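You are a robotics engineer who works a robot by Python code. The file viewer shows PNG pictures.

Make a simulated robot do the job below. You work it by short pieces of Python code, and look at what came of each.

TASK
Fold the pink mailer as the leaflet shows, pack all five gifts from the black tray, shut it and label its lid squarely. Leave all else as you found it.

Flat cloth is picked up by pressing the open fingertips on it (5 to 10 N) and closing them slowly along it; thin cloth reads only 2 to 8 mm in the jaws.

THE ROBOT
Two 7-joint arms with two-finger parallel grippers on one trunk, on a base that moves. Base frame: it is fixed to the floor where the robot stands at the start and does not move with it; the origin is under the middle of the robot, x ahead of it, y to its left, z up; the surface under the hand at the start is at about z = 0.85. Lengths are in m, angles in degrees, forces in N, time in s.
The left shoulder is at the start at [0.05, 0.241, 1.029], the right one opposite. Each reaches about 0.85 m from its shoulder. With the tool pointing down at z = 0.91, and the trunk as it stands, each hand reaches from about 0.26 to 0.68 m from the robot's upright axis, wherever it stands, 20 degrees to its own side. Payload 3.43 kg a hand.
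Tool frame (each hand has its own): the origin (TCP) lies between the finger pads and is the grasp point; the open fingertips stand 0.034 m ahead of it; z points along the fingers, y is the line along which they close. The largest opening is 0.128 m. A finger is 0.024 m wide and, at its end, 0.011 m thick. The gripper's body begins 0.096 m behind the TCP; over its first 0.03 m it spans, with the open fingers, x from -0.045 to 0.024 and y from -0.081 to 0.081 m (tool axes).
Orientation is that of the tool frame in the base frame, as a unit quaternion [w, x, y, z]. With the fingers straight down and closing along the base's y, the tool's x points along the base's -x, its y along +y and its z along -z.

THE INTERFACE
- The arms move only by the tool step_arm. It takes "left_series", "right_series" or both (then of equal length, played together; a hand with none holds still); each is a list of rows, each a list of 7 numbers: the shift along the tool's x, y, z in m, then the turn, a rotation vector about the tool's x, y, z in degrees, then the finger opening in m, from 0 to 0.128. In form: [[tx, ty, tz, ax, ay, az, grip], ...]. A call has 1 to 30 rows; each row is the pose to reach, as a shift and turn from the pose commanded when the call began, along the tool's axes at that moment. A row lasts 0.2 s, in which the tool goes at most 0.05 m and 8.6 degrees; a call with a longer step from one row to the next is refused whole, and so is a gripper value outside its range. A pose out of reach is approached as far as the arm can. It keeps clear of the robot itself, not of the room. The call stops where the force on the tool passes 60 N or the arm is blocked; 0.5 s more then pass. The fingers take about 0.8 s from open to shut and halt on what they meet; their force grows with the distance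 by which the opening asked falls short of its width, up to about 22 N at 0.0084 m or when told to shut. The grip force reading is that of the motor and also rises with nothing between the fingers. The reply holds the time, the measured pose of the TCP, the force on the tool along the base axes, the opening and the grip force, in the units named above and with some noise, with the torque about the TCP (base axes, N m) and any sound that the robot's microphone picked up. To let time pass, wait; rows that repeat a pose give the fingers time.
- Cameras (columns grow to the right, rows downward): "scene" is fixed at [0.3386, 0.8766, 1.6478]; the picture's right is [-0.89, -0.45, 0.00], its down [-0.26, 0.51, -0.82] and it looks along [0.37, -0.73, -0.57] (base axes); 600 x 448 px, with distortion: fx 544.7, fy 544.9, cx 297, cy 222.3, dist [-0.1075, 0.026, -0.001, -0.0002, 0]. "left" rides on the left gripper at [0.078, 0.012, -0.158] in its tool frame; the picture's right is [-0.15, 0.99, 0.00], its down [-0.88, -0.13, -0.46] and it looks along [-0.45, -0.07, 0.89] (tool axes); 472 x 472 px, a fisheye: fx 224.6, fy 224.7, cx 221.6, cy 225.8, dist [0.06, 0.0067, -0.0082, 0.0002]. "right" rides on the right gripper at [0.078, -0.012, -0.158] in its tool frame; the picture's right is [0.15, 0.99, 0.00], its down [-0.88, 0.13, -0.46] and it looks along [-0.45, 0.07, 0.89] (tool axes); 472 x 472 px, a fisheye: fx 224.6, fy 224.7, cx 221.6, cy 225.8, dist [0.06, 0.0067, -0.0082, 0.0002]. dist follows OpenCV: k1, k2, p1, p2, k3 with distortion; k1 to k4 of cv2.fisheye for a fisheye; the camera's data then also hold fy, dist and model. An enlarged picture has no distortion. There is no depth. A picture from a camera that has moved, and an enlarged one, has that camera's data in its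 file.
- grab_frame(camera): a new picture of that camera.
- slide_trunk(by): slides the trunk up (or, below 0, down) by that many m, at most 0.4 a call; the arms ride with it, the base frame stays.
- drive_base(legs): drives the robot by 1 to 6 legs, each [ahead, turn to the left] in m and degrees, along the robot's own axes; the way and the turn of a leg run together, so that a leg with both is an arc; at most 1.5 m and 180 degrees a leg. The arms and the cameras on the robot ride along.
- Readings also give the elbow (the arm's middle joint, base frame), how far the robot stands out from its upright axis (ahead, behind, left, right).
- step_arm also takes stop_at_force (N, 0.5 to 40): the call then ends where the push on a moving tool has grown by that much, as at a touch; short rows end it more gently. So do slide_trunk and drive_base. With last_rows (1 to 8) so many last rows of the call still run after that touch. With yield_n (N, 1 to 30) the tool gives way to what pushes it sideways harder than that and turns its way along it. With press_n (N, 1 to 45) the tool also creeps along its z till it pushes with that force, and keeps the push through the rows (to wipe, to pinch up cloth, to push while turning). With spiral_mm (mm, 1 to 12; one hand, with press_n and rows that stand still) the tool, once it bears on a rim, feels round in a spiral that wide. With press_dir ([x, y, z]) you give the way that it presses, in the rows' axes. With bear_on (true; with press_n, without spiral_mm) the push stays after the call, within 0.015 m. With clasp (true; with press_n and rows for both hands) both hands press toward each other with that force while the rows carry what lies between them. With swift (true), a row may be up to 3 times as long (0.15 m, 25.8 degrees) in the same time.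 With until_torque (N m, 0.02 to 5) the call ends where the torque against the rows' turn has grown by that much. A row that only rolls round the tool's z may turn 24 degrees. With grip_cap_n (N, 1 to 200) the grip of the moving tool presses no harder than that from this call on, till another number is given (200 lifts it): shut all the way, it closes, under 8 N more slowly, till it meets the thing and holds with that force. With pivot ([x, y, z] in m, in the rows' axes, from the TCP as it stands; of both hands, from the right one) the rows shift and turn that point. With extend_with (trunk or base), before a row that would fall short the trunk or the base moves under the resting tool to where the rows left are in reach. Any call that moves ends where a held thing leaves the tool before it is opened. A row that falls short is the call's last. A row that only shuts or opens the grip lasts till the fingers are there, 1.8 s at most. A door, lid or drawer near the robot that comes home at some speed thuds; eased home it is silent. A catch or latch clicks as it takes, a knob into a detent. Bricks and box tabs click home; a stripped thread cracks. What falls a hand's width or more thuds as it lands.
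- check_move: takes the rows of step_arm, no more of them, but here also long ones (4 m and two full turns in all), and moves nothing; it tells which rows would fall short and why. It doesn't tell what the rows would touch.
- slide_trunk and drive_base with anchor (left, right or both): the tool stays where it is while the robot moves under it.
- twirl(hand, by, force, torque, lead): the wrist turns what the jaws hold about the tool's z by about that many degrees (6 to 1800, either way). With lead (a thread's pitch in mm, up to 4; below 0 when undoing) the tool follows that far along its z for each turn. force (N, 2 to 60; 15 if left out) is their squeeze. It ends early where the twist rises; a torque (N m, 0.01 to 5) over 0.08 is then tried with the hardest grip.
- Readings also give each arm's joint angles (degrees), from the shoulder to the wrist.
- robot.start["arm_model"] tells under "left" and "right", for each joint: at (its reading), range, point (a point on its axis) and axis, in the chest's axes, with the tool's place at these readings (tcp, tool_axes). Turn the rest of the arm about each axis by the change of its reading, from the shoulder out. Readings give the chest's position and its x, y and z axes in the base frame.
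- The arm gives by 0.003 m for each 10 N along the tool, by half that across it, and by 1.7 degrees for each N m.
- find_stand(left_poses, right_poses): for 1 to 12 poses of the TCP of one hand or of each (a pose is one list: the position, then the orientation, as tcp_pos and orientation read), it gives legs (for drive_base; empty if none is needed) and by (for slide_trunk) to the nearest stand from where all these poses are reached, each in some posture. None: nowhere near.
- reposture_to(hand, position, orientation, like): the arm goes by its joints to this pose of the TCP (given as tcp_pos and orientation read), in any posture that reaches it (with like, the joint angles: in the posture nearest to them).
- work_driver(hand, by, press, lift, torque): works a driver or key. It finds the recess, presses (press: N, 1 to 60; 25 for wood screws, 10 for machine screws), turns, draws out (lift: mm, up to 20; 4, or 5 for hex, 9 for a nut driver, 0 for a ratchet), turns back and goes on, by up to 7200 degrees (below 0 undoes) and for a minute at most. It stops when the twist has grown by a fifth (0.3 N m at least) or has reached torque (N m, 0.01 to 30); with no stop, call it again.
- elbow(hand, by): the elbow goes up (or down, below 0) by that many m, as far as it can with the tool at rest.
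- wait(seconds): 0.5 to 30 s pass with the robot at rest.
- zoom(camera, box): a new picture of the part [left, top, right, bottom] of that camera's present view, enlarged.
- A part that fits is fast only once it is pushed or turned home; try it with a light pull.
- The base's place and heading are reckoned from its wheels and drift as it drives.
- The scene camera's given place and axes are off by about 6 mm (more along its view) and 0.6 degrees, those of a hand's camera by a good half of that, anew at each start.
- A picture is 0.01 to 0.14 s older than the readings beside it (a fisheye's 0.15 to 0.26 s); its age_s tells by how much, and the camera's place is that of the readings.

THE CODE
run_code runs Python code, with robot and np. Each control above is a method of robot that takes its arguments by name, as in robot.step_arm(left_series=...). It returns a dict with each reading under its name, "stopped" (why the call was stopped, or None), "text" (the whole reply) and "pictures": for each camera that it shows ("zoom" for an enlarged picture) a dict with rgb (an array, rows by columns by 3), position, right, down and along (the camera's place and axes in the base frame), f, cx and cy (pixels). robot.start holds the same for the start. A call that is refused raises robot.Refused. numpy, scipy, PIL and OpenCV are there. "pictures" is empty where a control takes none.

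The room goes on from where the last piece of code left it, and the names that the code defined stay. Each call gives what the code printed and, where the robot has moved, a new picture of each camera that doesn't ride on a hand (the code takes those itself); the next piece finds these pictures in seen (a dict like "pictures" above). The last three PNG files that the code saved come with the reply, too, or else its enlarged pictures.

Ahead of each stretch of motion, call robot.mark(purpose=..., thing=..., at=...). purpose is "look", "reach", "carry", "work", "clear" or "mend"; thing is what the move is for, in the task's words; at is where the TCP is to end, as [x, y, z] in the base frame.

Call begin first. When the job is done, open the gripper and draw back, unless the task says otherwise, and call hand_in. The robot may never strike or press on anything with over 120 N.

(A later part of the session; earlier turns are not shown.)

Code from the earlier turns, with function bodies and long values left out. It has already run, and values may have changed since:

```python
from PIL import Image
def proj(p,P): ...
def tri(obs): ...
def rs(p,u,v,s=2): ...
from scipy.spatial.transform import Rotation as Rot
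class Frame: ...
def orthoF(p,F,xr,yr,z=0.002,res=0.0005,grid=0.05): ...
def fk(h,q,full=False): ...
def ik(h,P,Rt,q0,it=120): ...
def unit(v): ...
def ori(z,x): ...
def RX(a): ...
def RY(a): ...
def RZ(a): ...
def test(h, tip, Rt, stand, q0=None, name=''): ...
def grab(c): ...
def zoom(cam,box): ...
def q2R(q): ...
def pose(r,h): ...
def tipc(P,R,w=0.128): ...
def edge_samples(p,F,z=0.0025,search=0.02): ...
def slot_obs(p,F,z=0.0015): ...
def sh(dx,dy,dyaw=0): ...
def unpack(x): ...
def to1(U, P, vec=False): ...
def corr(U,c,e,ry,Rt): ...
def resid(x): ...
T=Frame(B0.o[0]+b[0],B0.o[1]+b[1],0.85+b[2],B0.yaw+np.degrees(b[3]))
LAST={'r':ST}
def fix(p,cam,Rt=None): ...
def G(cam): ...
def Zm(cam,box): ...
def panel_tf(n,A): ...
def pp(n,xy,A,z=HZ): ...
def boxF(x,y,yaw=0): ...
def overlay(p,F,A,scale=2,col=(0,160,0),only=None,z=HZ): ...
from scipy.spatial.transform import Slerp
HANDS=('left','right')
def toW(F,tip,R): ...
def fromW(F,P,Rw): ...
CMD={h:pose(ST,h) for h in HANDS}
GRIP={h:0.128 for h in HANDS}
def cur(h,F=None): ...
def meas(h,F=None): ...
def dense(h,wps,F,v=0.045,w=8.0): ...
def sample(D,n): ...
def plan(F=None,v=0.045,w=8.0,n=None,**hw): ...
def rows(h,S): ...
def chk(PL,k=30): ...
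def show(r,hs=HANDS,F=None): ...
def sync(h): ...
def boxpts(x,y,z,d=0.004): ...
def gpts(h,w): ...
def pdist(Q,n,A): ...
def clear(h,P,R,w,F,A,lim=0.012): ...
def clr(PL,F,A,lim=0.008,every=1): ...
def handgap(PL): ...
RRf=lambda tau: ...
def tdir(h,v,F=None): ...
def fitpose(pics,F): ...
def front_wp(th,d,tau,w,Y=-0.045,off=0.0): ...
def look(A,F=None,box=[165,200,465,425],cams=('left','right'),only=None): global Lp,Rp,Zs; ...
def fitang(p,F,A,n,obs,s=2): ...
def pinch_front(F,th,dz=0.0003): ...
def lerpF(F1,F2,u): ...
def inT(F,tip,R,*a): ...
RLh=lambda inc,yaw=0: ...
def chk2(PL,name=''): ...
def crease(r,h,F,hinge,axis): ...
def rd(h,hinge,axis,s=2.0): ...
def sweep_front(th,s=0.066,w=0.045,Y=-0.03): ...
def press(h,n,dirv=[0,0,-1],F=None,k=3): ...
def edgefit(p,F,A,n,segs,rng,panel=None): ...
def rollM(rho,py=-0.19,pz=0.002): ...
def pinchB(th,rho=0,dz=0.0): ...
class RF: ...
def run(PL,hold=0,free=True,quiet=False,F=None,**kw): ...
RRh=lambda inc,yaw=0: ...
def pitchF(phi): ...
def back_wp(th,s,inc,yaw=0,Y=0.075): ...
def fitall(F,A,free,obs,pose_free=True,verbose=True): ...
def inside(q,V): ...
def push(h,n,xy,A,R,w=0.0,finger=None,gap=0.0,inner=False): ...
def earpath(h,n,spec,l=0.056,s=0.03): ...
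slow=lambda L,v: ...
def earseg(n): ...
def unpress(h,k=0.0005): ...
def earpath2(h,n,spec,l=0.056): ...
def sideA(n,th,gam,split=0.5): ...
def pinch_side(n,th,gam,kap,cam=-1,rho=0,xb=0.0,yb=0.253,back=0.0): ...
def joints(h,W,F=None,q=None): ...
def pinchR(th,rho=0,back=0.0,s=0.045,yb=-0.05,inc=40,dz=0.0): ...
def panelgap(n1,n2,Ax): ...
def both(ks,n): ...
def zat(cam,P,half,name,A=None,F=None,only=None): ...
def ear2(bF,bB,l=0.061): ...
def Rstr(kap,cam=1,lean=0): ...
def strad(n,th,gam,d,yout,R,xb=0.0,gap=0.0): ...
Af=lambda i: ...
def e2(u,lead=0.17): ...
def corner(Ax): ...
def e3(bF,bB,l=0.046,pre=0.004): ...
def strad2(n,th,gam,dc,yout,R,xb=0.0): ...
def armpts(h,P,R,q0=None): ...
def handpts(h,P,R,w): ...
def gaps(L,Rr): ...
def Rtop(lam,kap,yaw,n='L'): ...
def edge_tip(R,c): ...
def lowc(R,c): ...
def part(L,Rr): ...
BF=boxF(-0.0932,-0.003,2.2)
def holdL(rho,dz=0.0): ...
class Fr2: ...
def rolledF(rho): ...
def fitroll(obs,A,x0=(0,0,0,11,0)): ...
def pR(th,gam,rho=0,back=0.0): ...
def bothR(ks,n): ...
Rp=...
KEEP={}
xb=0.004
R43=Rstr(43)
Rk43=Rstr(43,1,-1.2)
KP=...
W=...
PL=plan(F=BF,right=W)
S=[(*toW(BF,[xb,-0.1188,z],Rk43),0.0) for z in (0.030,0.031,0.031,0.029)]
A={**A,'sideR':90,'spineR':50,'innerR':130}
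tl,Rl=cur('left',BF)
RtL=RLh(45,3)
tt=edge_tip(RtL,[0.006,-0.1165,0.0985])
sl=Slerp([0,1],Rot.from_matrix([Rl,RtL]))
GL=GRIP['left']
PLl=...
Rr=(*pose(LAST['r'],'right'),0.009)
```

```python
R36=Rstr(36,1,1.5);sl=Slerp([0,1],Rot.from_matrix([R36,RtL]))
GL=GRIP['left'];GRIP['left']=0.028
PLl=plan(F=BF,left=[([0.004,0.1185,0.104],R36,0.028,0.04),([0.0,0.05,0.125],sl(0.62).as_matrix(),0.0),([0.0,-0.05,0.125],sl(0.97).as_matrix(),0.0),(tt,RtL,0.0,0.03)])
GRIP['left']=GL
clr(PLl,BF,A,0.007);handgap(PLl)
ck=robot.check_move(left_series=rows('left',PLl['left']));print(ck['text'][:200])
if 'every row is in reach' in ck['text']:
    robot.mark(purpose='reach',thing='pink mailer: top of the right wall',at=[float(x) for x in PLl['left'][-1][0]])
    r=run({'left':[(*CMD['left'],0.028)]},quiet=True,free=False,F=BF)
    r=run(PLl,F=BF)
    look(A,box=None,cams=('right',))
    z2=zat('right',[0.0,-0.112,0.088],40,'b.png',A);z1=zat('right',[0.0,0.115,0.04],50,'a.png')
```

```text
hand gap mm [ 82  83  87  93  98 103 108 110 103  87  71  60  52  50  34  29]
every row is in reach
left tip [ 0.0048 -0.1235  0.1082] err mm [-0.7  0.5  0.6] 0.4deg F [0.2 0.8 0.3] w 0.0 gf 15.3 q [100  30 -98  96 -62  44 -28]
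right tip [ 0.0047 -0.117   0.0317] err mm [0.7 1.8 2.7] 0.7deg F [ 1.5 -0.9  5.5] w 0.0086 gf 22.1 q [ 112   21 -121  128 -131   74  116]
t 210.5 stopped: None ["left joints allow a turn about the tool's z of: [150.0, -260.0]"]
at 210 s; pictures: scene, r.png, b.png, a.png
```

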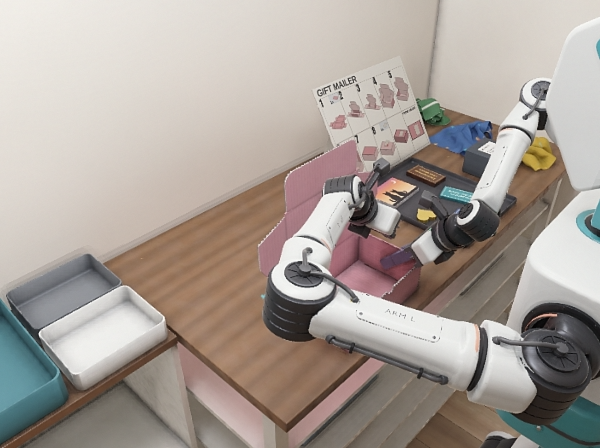

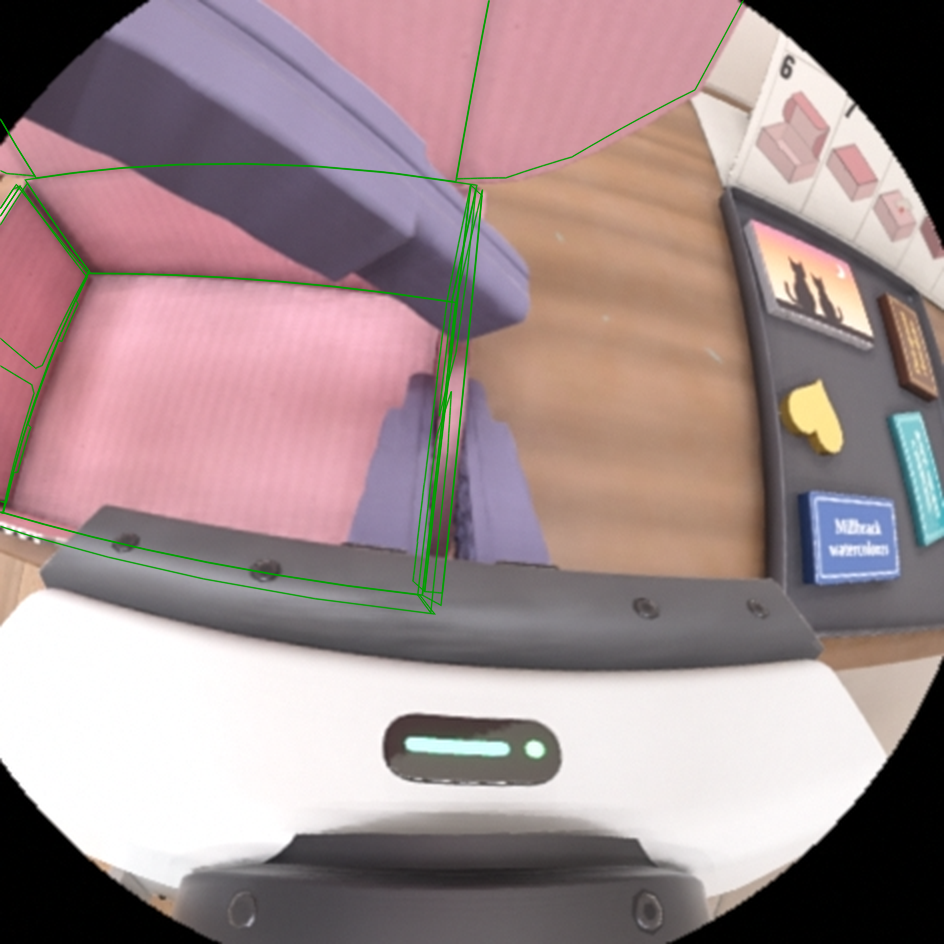

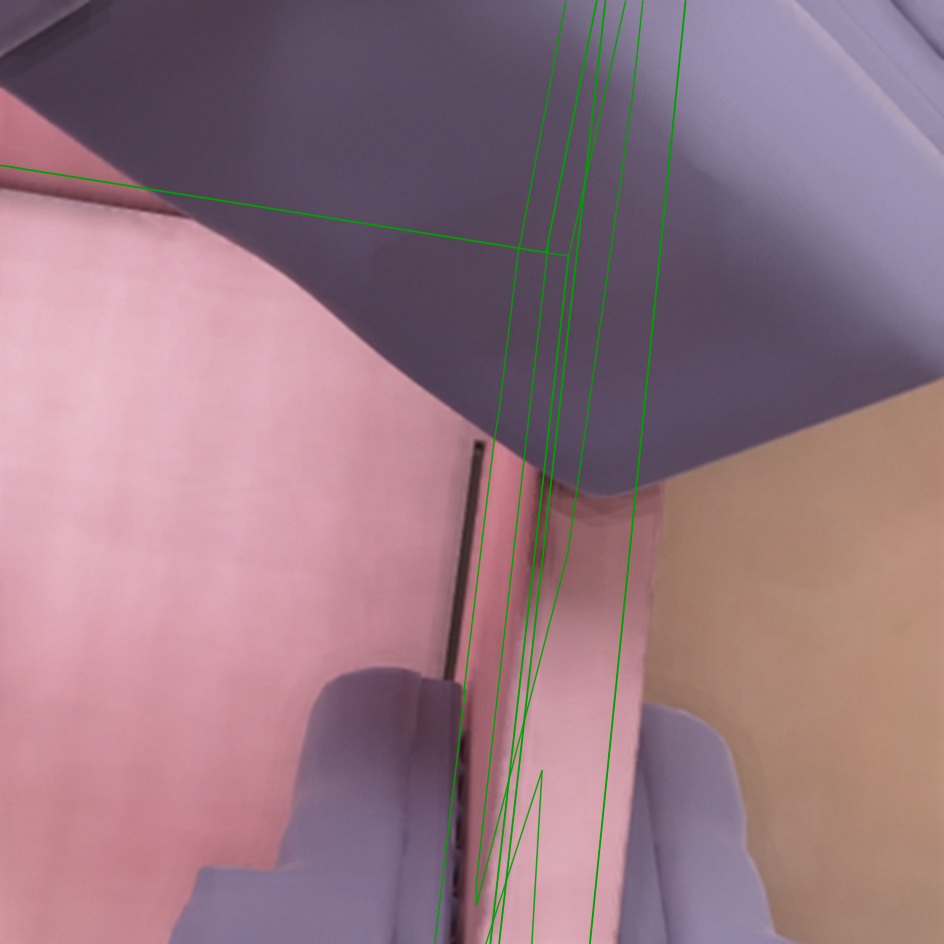

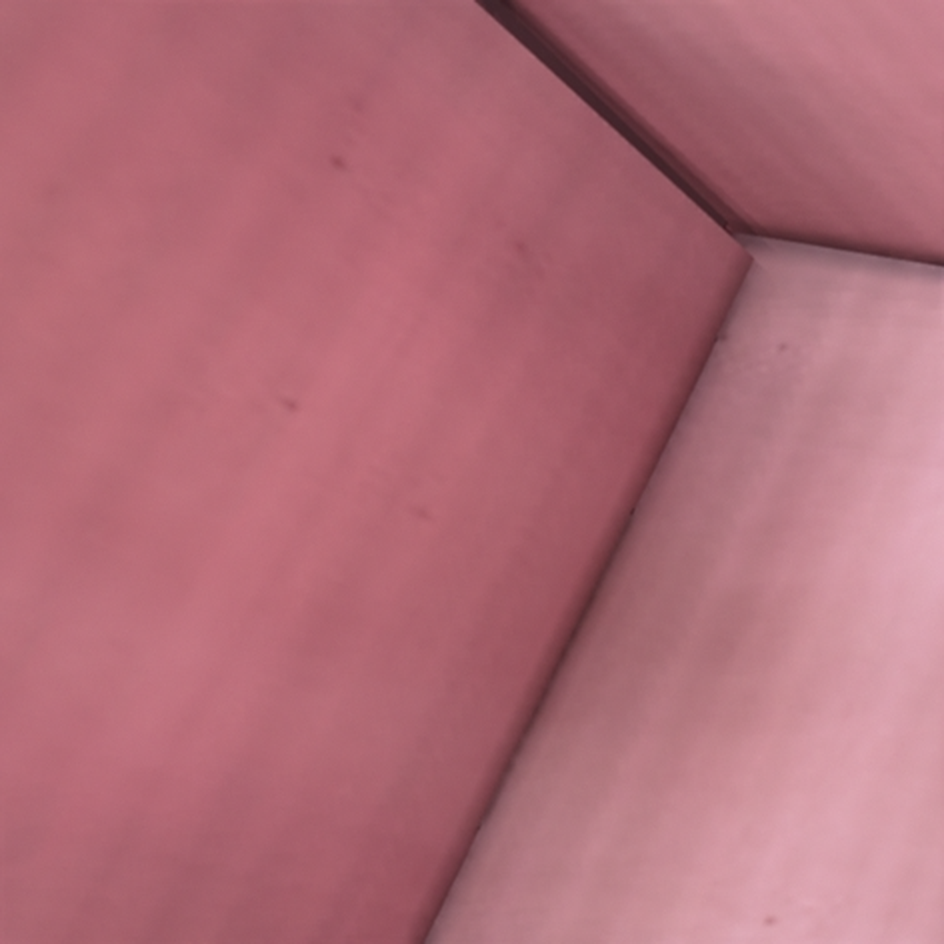

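```python
W=[(edge_tip(RtL,[0.006,-0.1143,0.0905]),RtL,0.0,0.006),(edge_tip(RtL,[0.0065,-0.1125,0.061]),RtL,0.0,0.0035)]
PL=plan(F=BF,left=W);PL['right']=[(*CMD['right'],0.0)]*len(PL['left'])
robot.mark(purpose='work',thing='pink mailer: press the right wall top down',at=[float(x) for x in PL['left'][-1][0]])
r=run(PL,F=BF,free=False,stop_at_force=38,grip_cap_n=10)
z2=zat('right',[0.0,-0.112,0.088],40,'b.png');z1=zat('right',[0.075,-0.117,0.086],18,'c.png')
```

```text
left tip [ 0.0054 -0.1216  0.0917] err mm [-1.5 -0.6 22.2] 2.5deg F [-5.1  5.  30.1] w 0.0 gf 15.1 q [  98   31 -100   96  -61   40  -32]
right tip [ 0.0041 -0.1179  0.0297] err mm [0.1 0.9 0.7] 0.4deg F [ 4.2 -0.   0.1] w 0.0096 gf 10.5 q [ 113   22 -120  128 -130   73  114]
t 213.2 stopped: None ["left joints allow a turn about the tool's z of: [140.0, -270.0]", "right joints allow a turn about the tool's z of: [110.0, -310.0]", 'heard: click, click']
at 213 s; pictures: scene, b.png, c.png
```

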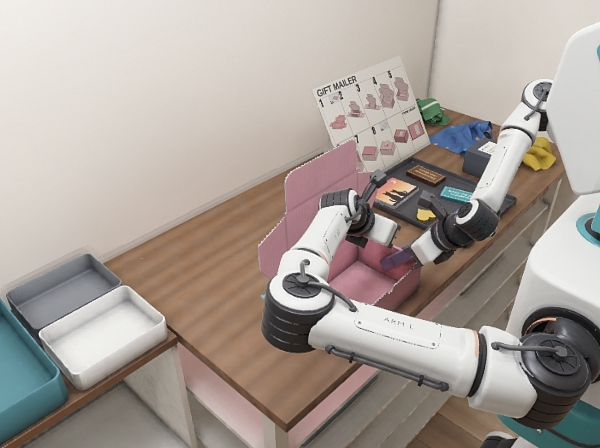

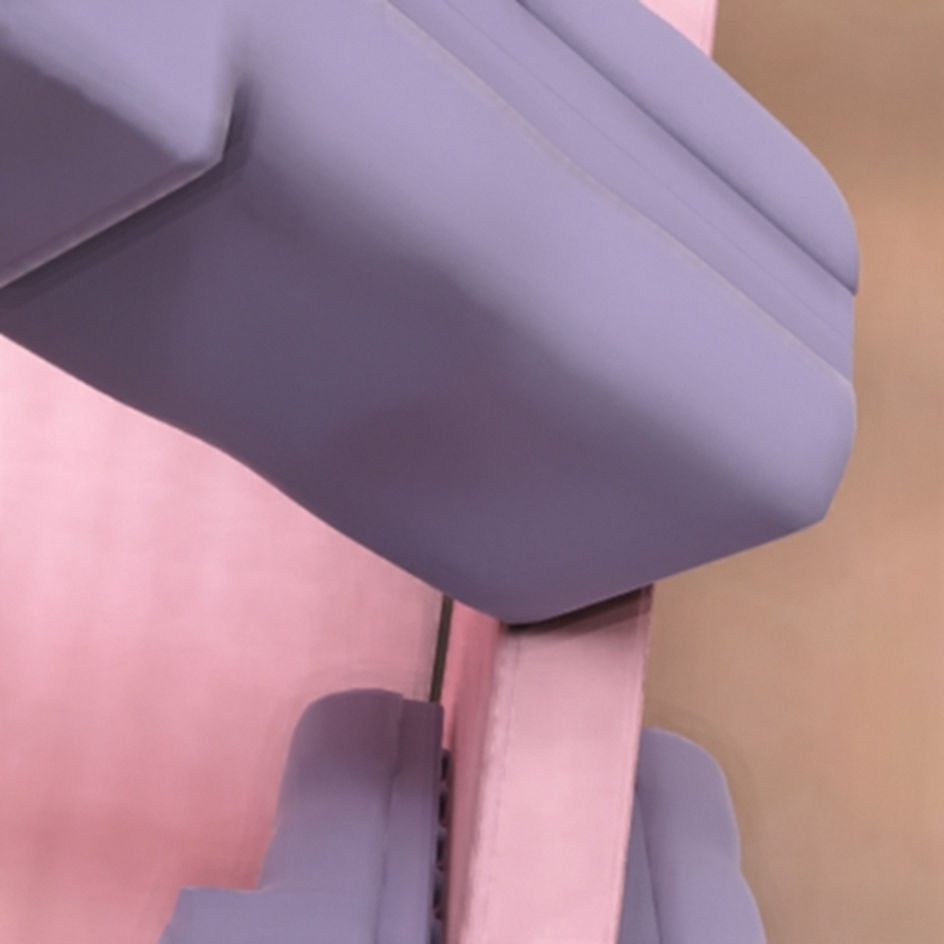

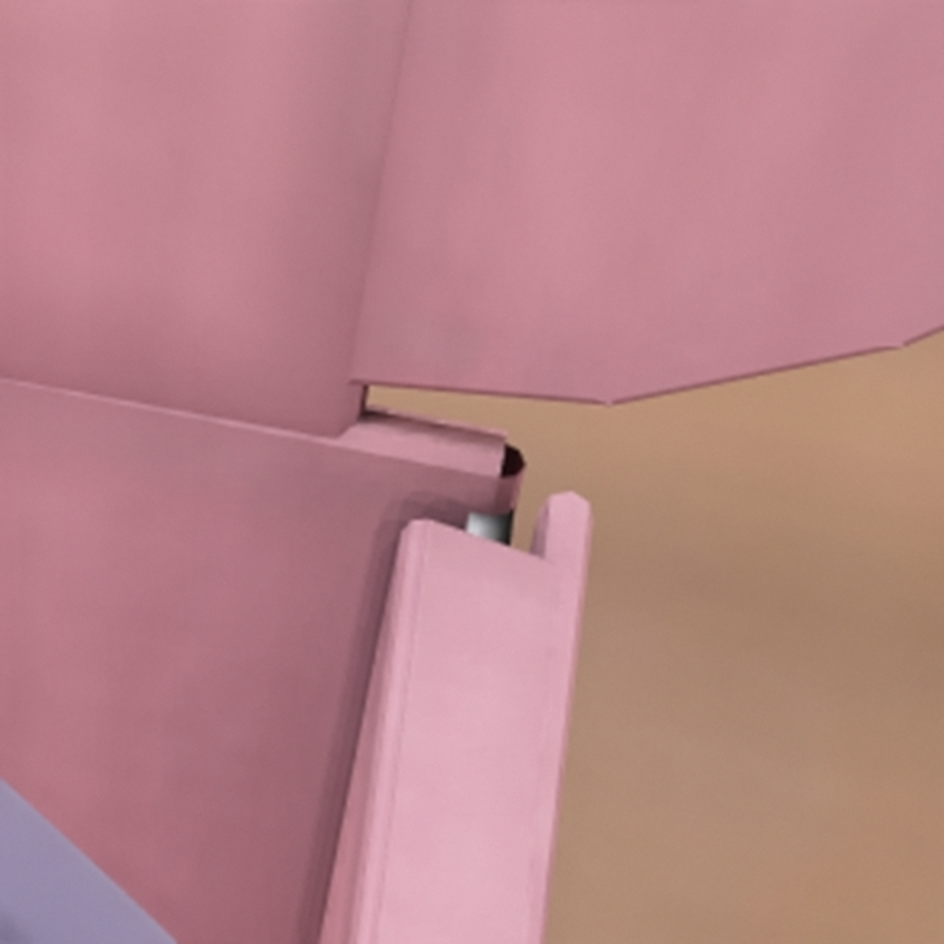

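```python
r=LAST['r'];c=np.array(r['chest position']);Rc=np.array(r['chest axes']).T
print('shoulders',T.l(c+Rc@[0.05,-0.2412,0]),T.l(c+Rc@[0.05,0.2412,0]))
KEEP['tray2']=zat('right',BF.l(T.w([0.0,-0.47,0.015])),80,'b.png')
Image.open('t1.png').save('a.png')
KEEP['trays']=Zm('scene',[350,150,525,255]);z=KEEP['trays'];Image.fromarray(z['rgb']).resize((z['rgb'].shape[1]*2,z['rgb'].shape[0]*2),Image.LANCZOS).save('c.png')
```

```text
shoulders [-0.5242 -0.2869  0.268 ] [-0.5214  0.1954  0.2676]
at 213 s; pictures: b.png, a.png, c.png
```

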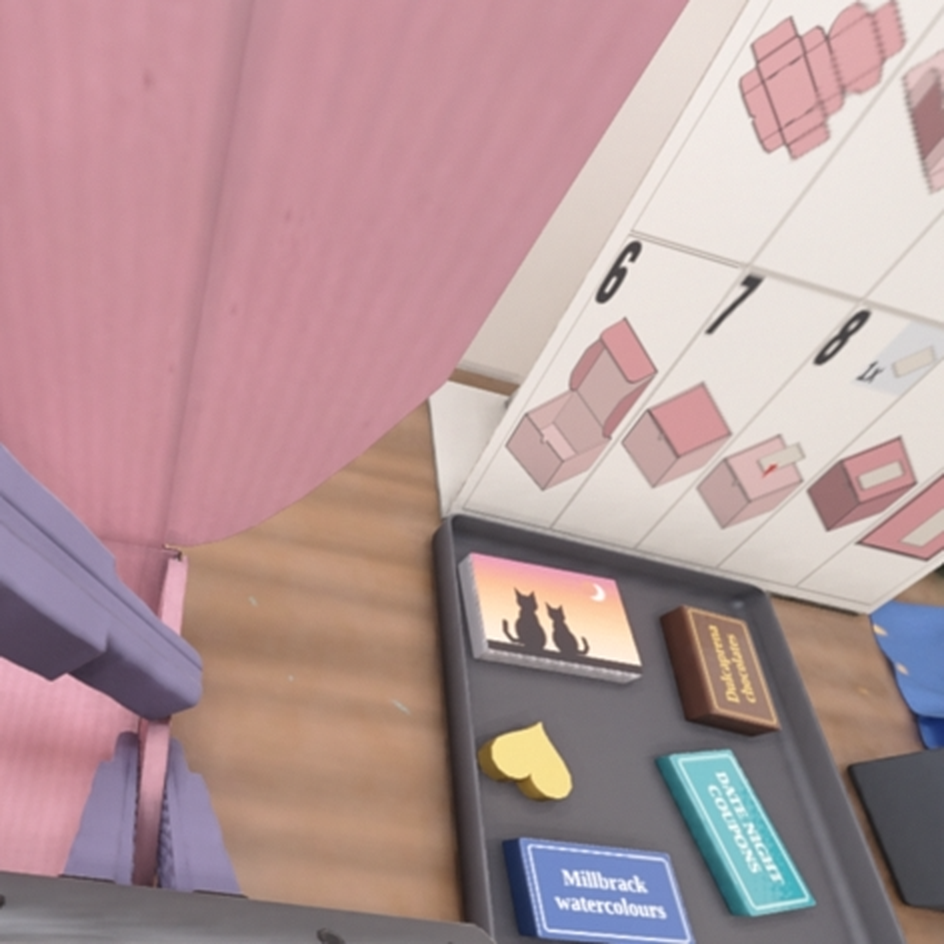

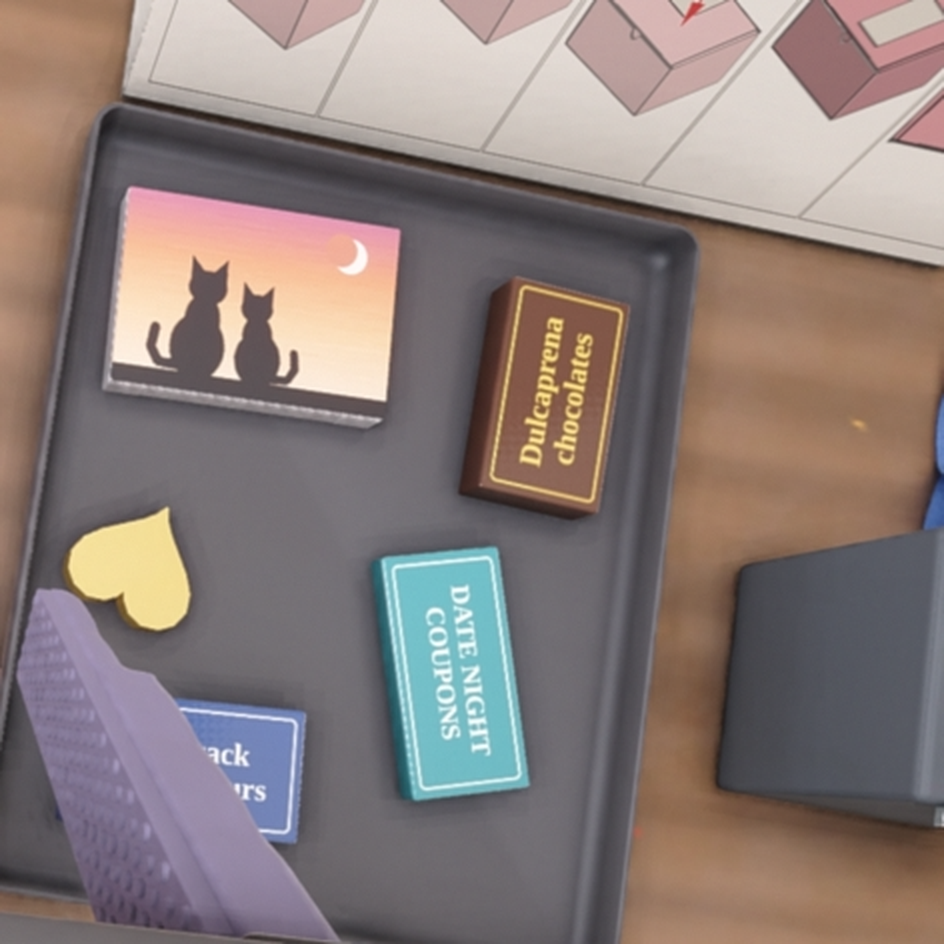

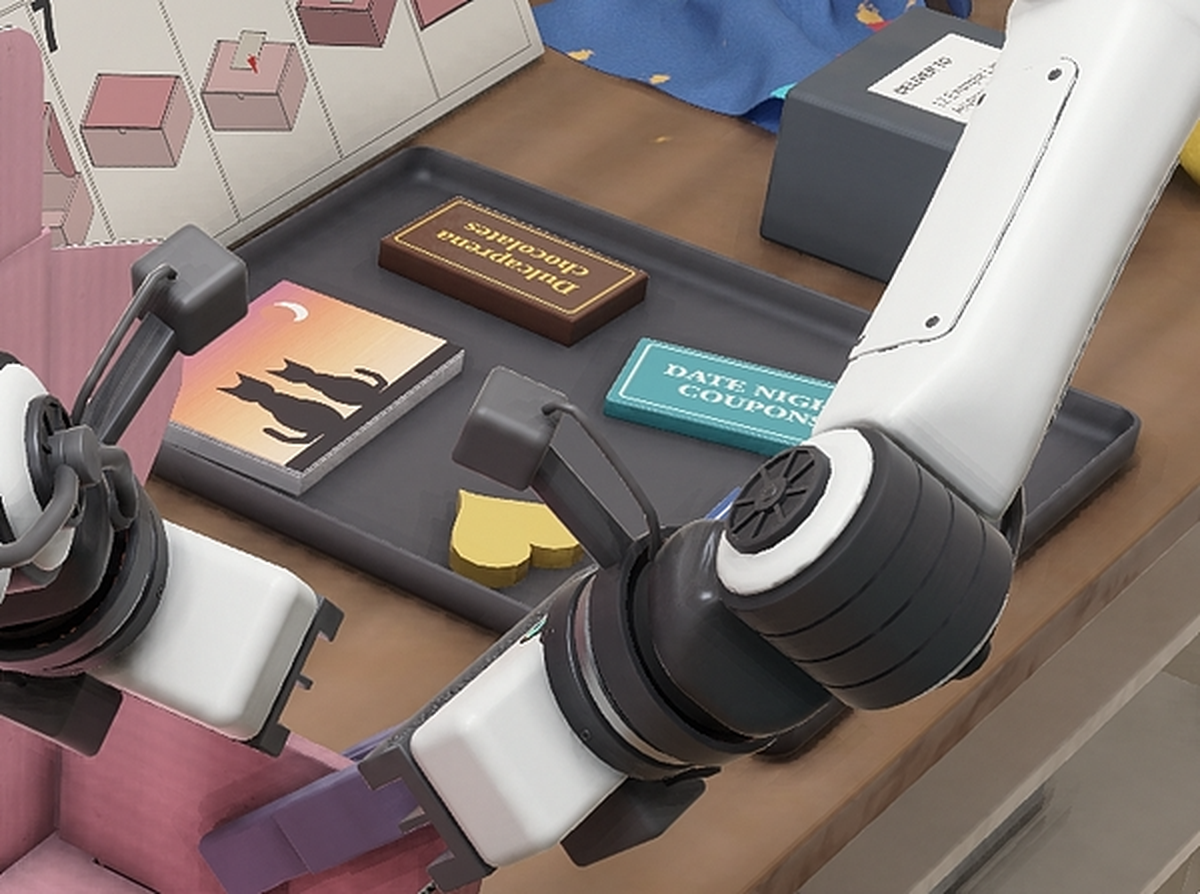

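```python
a,b,c_=KEEP['tray1'],KEEP['tray2'],KEEP['trays']
pts={'cat BL':[(a,128,186),(b,470,553)],'cat BR':[(a,401,229),(b,612,573),(c_,283,281)],'cat FR':[(a,385,417),(b,642,674),(c_,465,349)],'cat FL':[(a,110,378),(b,481,651),(c_,301,474)],'cat FRb':[(a,366,428),(b,625,683),(c_,463,367)],
'cho BL':[(a,514,276),(b,682,605),(c_,379,239)],'cho BR':[(a,630,302),(b,745,619),(c_,458,195)],'cho FR':[(a,598,514),(b,779,728),(c_,648,273)],'cho FL':[(a,474,485),(b,706,716),(c_,572,320)],'cho FLb':[(a,459,492),(b,686,718),(c_,570,346)],
'cou BL':[(a,382,555),(b,667,754),(c_,607,394)],'cou BR':[(a,498,547),(b,730,750),(c_,641,337)],'cou FR':[(a,529,787),(b,815,905)],'cou FL':[(a,413,799),(b,747,916)],'cou BLb':[(a,372,560),(b,657,760),(c_,604,414)],
'heart tip':[(a,167,507),(b,540,721),(c_,459,490)],'heart notch':[(a,121,594),(b,527,783),(c_,530,545)],'wat BR':[(a,306,711),(b,668,851)],
'tray BL':[(a,113,104),(b,450,518)],'tray BR':[(a,690,232),(b,763,588),(c_,415,147)]}
GP={}
for k,o in pts.items():
    P,e=tri([rs(*x) for x in o]);GP[k]=T.l(P);print(k,np.round(GP[k],4),np.round(np.array(e)*1000,1))
```

```text
cat BL [ 0.1425 -0.3501  0.0111] [0.1 0.1]
cat BR [ 0.1497 -0.476   0.0125] [2.4 4.5 2.9]
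cat FR [ 0.0617 -0.4844  0.0095] [0.5 0.7 1.2]
cat FL [ 0.0551 -0.3562  0.0075] [0.8 1.9 1.8]
cat FRb [ 0.0588 -0.481   0.0022] [0.4 0.3 0.3]
cho BL [ 0.1376 -0.5345  0.0127] [0.4 0.6 0.9]
cho BR [ 0.1351 -0.5903  0.0143] [0.9 1.  1.8]
cho FR [ 0.0364 -0.5895  0.0122] [0.9 0.7 0.7]
cho FL [ 0.0373 -0.5298  0.0116] [1.  1.9 1.3]
cho FLb [ 0.0386 -0.5313  0.0001] [0.1 1.  1.1]
cou BL [-0.0009 -0.4934  0.0077] [0.7 0.9 1.1]
cou BR [ 0.0134 -0.5475  0.0075] [0.3 1.  1.1]
cou FR [-0.0938 -0.5771  0.0076] [0.4 0.4]
cou FL [-0.1082 -0.5248  0.0051] [0.8 0.8]
cou BLb [-0.002  -0.4936  0.0004] [1.1 1.4 0.8]
heart tip [ 0.0025 -0.3902  0.0092] [0.  0.3 0.3]
heart notch [-0.0412 -0.3761  0.0078] [1.8 4.2 2.5]
wat BR [-0.0771 -0.465   0.0118] [0. 0.]
tray BL [ 0.1801 -0.3383  0.0089] [0.3 0.3]
tray BR [ 0.1711 -0.6121  0.0176] [1.3 1.2 1.9]
at 213 s; pictures: none, as the robot has not moved
```

```python
P,e=tri([rs(b,745,267),rs(KEEP['r1'],688,52)]);print('leaflet 6/7 top',T.l(P),e)
P,e=tri([rs(b,553,528),rs(a,319,116)]);print('leaflet 6/7 bottom',T.l(P),e)
A={**A,'sideR':90,'spineR':80,'innerR':101.4}
DRV=0.065
c0=CMD['left']
CMD['left']=toW(BF,edge_tip(RtL,[0.0065,-0.1128,0.057]),RtL)
PA=plan(F=BF,left=[(edge_tip(RtL,[0.005,-0.1145,0.093]),RtL,0.0,0.012),([0.0,-0.085,0.125],RtL,0.0,0.03)])
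CMD['left']=PA['left'][-1][:2]
GR=GRIP['right'];GRIP['right']=0.03
R36r=Rstr(36,1,-1.2);Rcat=RRh(90,3)
tc,Rc_=inT(T,np.array([0.097-DRV,-0.412,0.125]),Rcat);tcB=BF.l(T.w(tc));RcB=BF.R.T@T.R@Rcat
sl=Slerp([0,1],Rot.from_matrix([R36r,RcB]))
PB=plan(F=BF,left=[([-0.005,0.06,0.24],RLh(45),0.03),([0.088-DRV,0.168,0.37],RLh(45),0.034)],right=[([0.0,-0.1185,0.104],R36r,0.03,0.035),([0.01,-0.26,0.135],sl(0.55).as_matrix(),0.08),(tcB,RcB,0.112)])
GRIP['right']=GR;CMD['left']=c0
clr(PB,BF,A,0.009);handgap(PB);chk2(PB)
```

```text
leaflet 6/7 top [ 0.252  -0.4217  0.125 ] [np.float64(2.7643175257851183e-05), np.float64(2.764317525759828e-05)]
leaflet 6/7 bottom [ 0.1959 -0.4337  0.0096] [np.float64(0.00022483034907726875), np.float64(0.0002248303490773249)]
hand gap mm [ 33  34  58  80 112 150 192 229 252 279 312 347 385 424 463]
 15 ['every row is in reach']
at 213 s; pictures: scene
```

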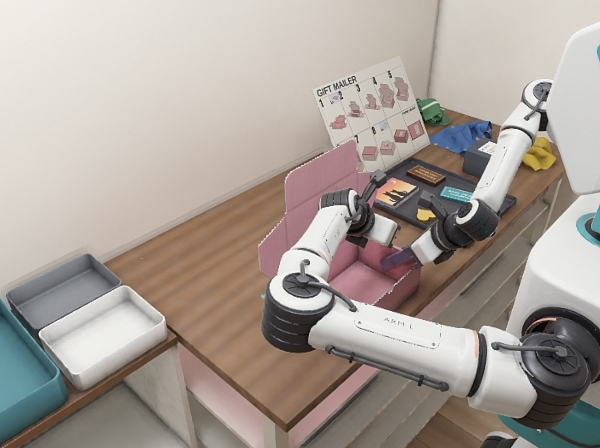

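```python
PL=plan(F=BF,left=[(edge_tip(RtL,[0.0065,-0.1128,0.057]),RtL,0.0,0.002)])
r=run(PL,F=BF,free=False,quiet=True);show(r,['left'],BF)
CMD['left']=toW(BF,edge_tip(RtL,[0.0065,-0.1128,0.057]),RtL)
robot.mark(purpose='clear',thing='pink mailer: right wall',at=[float(x) for x in PA['left'][-1][0]])
PA['right']=[(*CMD['right'],0.0 if i<2 else 0.03) for i in range(len(PA['left']))]
r=run(PA,F=BF,free=False,hold=1,grip_cap_n=200)
KEEP['lockR']=zat('right',[0.045,-0.116,0.03],40,'b.png')
robot.mark(purpose='reach',thing='cat picture (gift)',at=[float(x) for x in toW(T,np.array([0.097,-0.412,0.006]),Rcat)[0]])
r=run(PB,F=BF)
```

```text
left off its aim by mm [-1.9  0.5 25. ]
left tip [ 0.0054 -0.122   0.0917] err mm [ 0.4 -1.1  1.2] 3.0deg F [-6.6  5.8 36.6] w 0.0 gf 15.2 q [  98   31 -100   97  -61   40  -32]
t 213.8 stopped: None ["left joints allow a turn about the tool's z of: [140.0, -270.0]"]
left tip [ 0.0003 -0.0852  0.126 ] err mm [ 0.3 -0.2  1. ] 0.7deg F [ 0.  -0.5 -0.1] w 0.0 gf 15.4 q [102  37 -97 100 -59  47 -31]
right tip [ 0.0047 -0.1185  0.0291] err mm [0.7 0.3 0.1] 0.3deg F [0.4 0.6 0.1] w 0.0295 gf 0.0 q [ 113   21 -120  128 -130   74  115]
t 215.4 stopped: None ["left joints allow a turn about the tool's z of: [150.0, -260.0]", "right joints allow a turn about the tool's z of: [110.0, -310.0]"]
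left tip [0.0216 0.1707 0.367 ] err mm [-0.5  1.  -1.1] 0.5deg F [ 0.4 -0.4  0.6] w 0.0343 gf 0.2 q [121  48 -84  61 -41 102 -53]
right tip [ 0.1099 -0.4125  0.1273] err mm [0.2 0.6 0.9] 0.5deg F [-0.7 -0.7 -1. ] w 0.112 gf 0.1 q [ 110   32 -110   43  -71   96  -84]
t 218.8 stopped: None ["left joints allow a turn about the tool's z of: [120.0, -240.0]", "right joints allow a turn about the tool's z of: [260.0, -90.0]"]
at 219 s; pictures: scene, b.png
```

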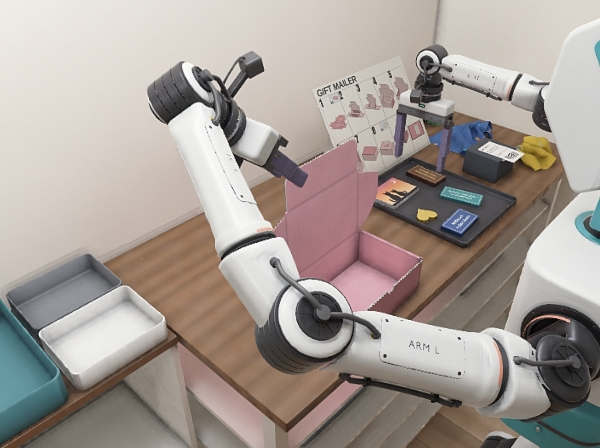

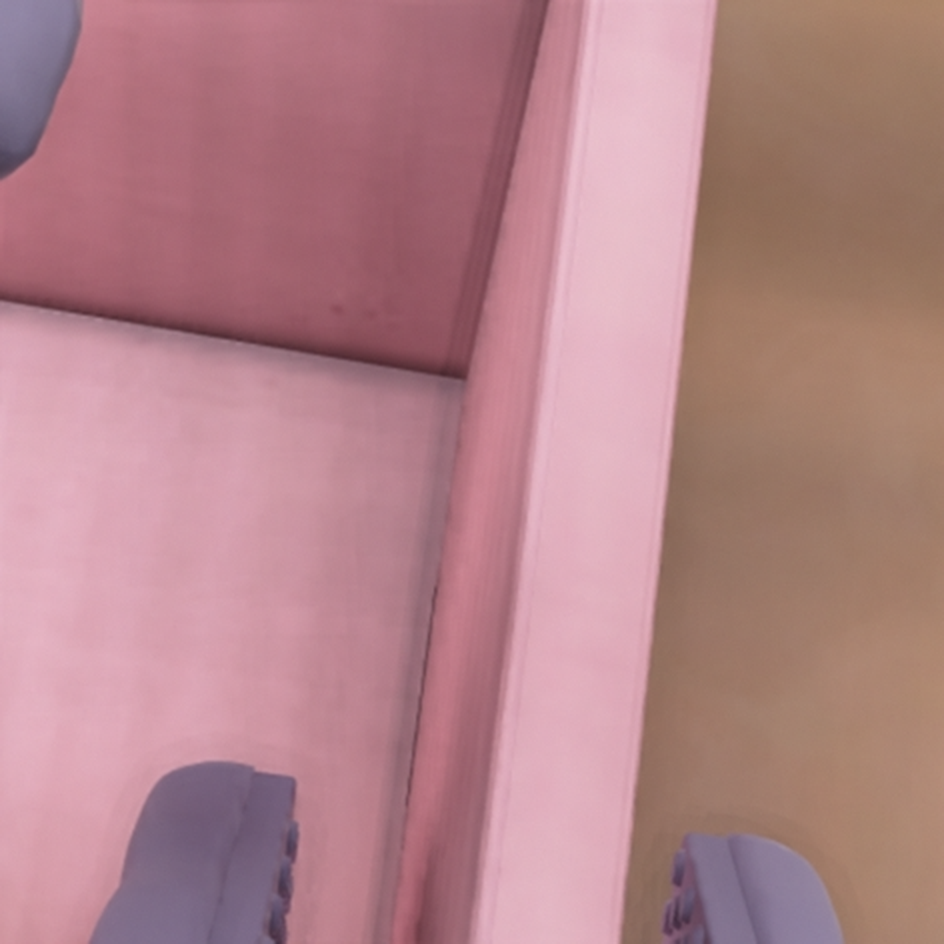

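```python
look(A,cams=('left','right'))
KEEP['tray3']=Rp
```

```text
at 219 s; pictures: l.png, r.png, s.png
```

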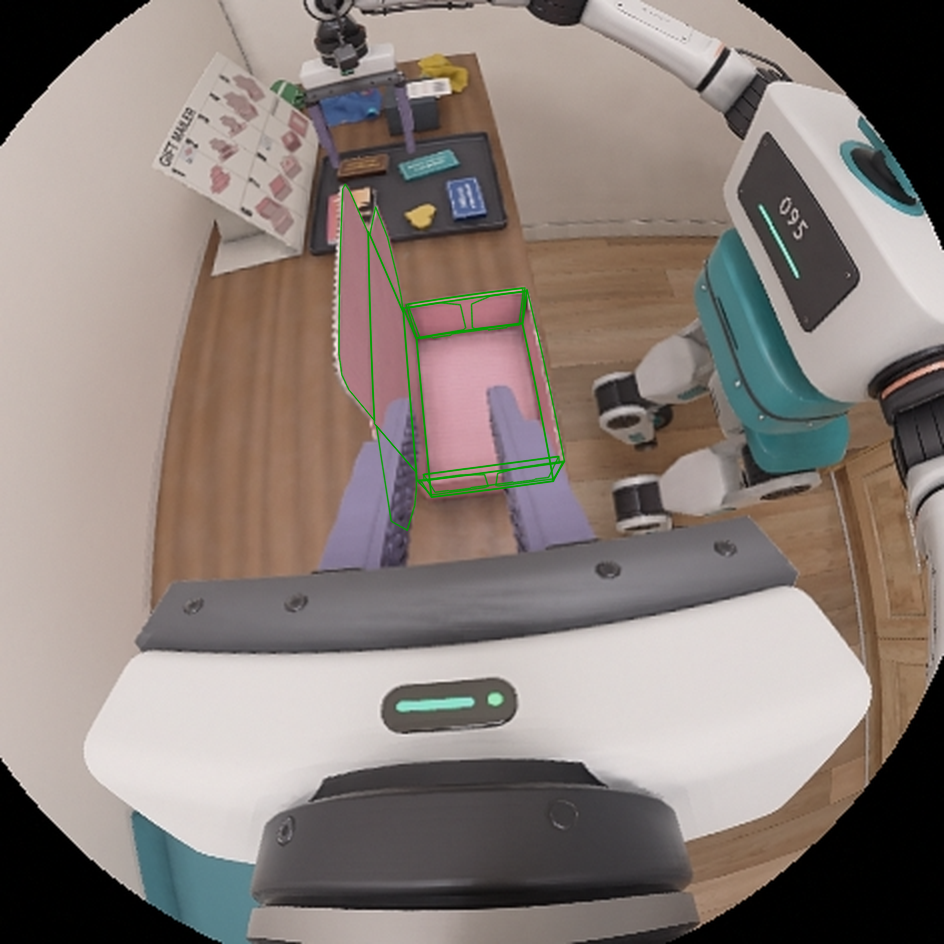

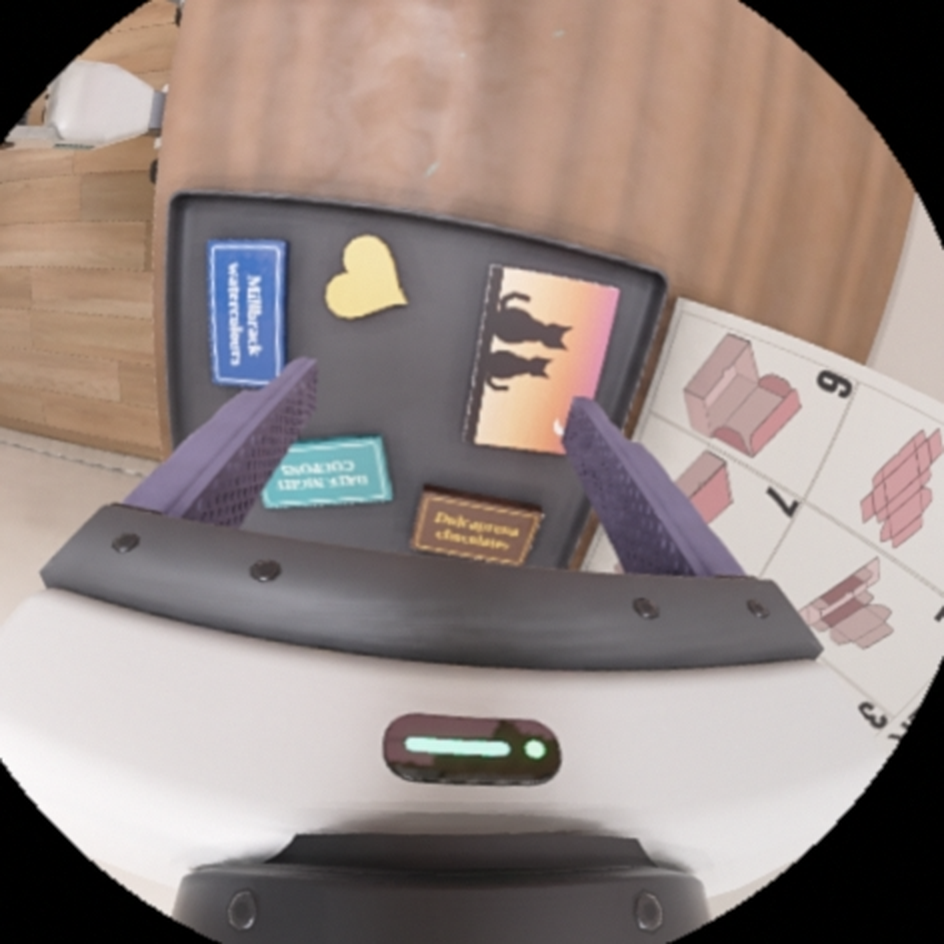

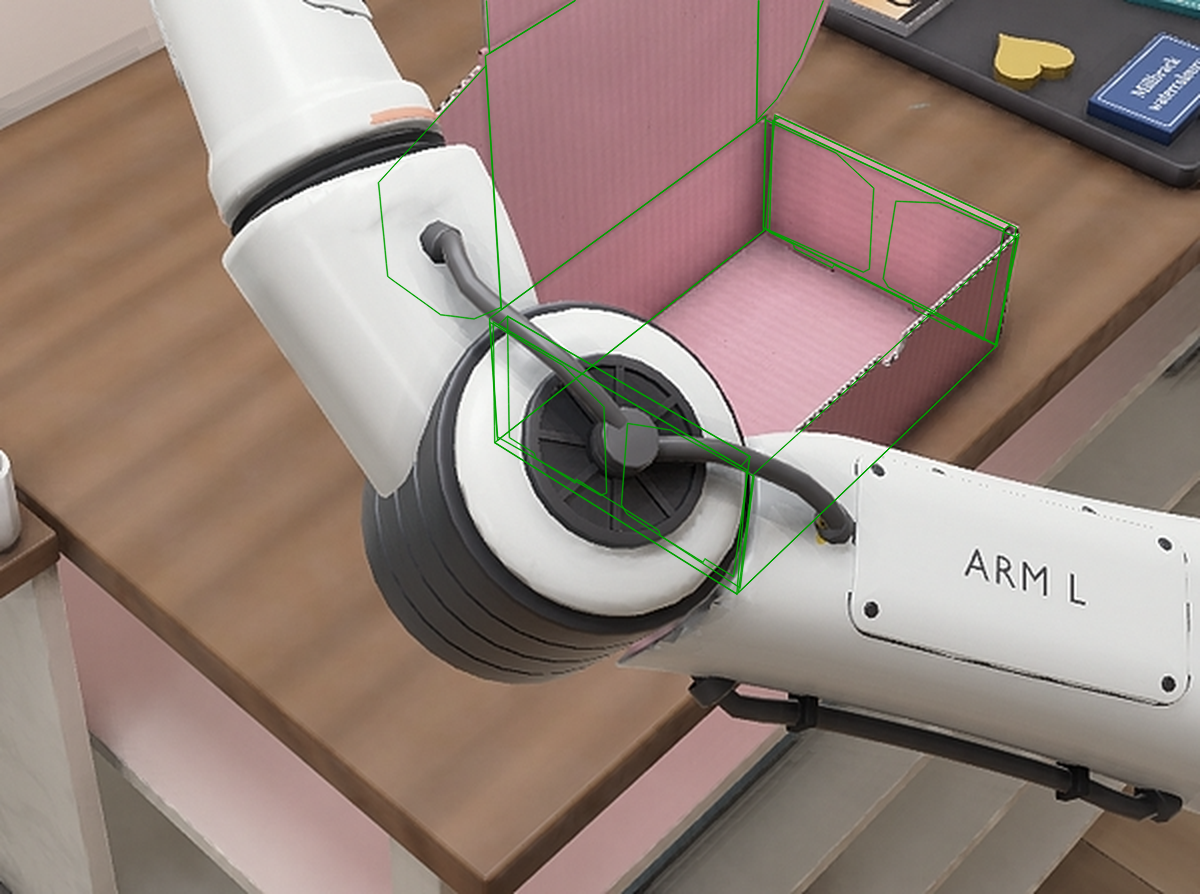

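```python
KEEP['tray3z']=zat('right',BF.l(T.w([0.0,-0.45,0.012])),105,'t1.png')
def resync(r):
    LAST['r']=r
    for h in HANDS: CMD[h]=pose(r,h)
robot.mark(purpose='reach',thing='cat picture (gift)',at=[float(x) for x in toW(T,np.array([0.097,-0.412,0.006]),Rcat)[0]])
r=robot.drive_base(legs=[[DRV,0]]);resync(r);show(r)
print(r['robot x, y, heading'])
Rp=G('right');Lp=G('left');KEEP['tray4']=Rp
i1=orthoF(KEEP['tray3'],T,(-0.19,0.19),(-0.63,-0.31),z=0.013,res=0.0004);i2=orthoF(Rp,T,(-0.19,0.19),(-0.63,-0.31),z=0.013,res=0.0004)
Image.fromarray(np.hstack([i1,i2])).save('a.png')
Image.fromarray(overlay(Lp,BF,A)).save('l.png')
```

```text
left tip [-0.0109  0.1684  0.368 ] err mm [0. 0. 0.] 0.0deg F [-0.7 -0.4 -1.1] w 0.0343 gf 0.0 q [121  48 -84  61 -41 102 -53]
right tip [ 0.0994 -0.4106  0.1269] err mm [0. 0. 0.] 0.0deg F [-1.   0.  -0.1] w 0.112 gf 0.0 q [ 110   32 -110   43  -72   96  -84]
t 220.0 stopped: None []
[0.2235, 0.1273, -16.2]
at 220 s; pictures: scene, t1.png, a.png, l.png
```

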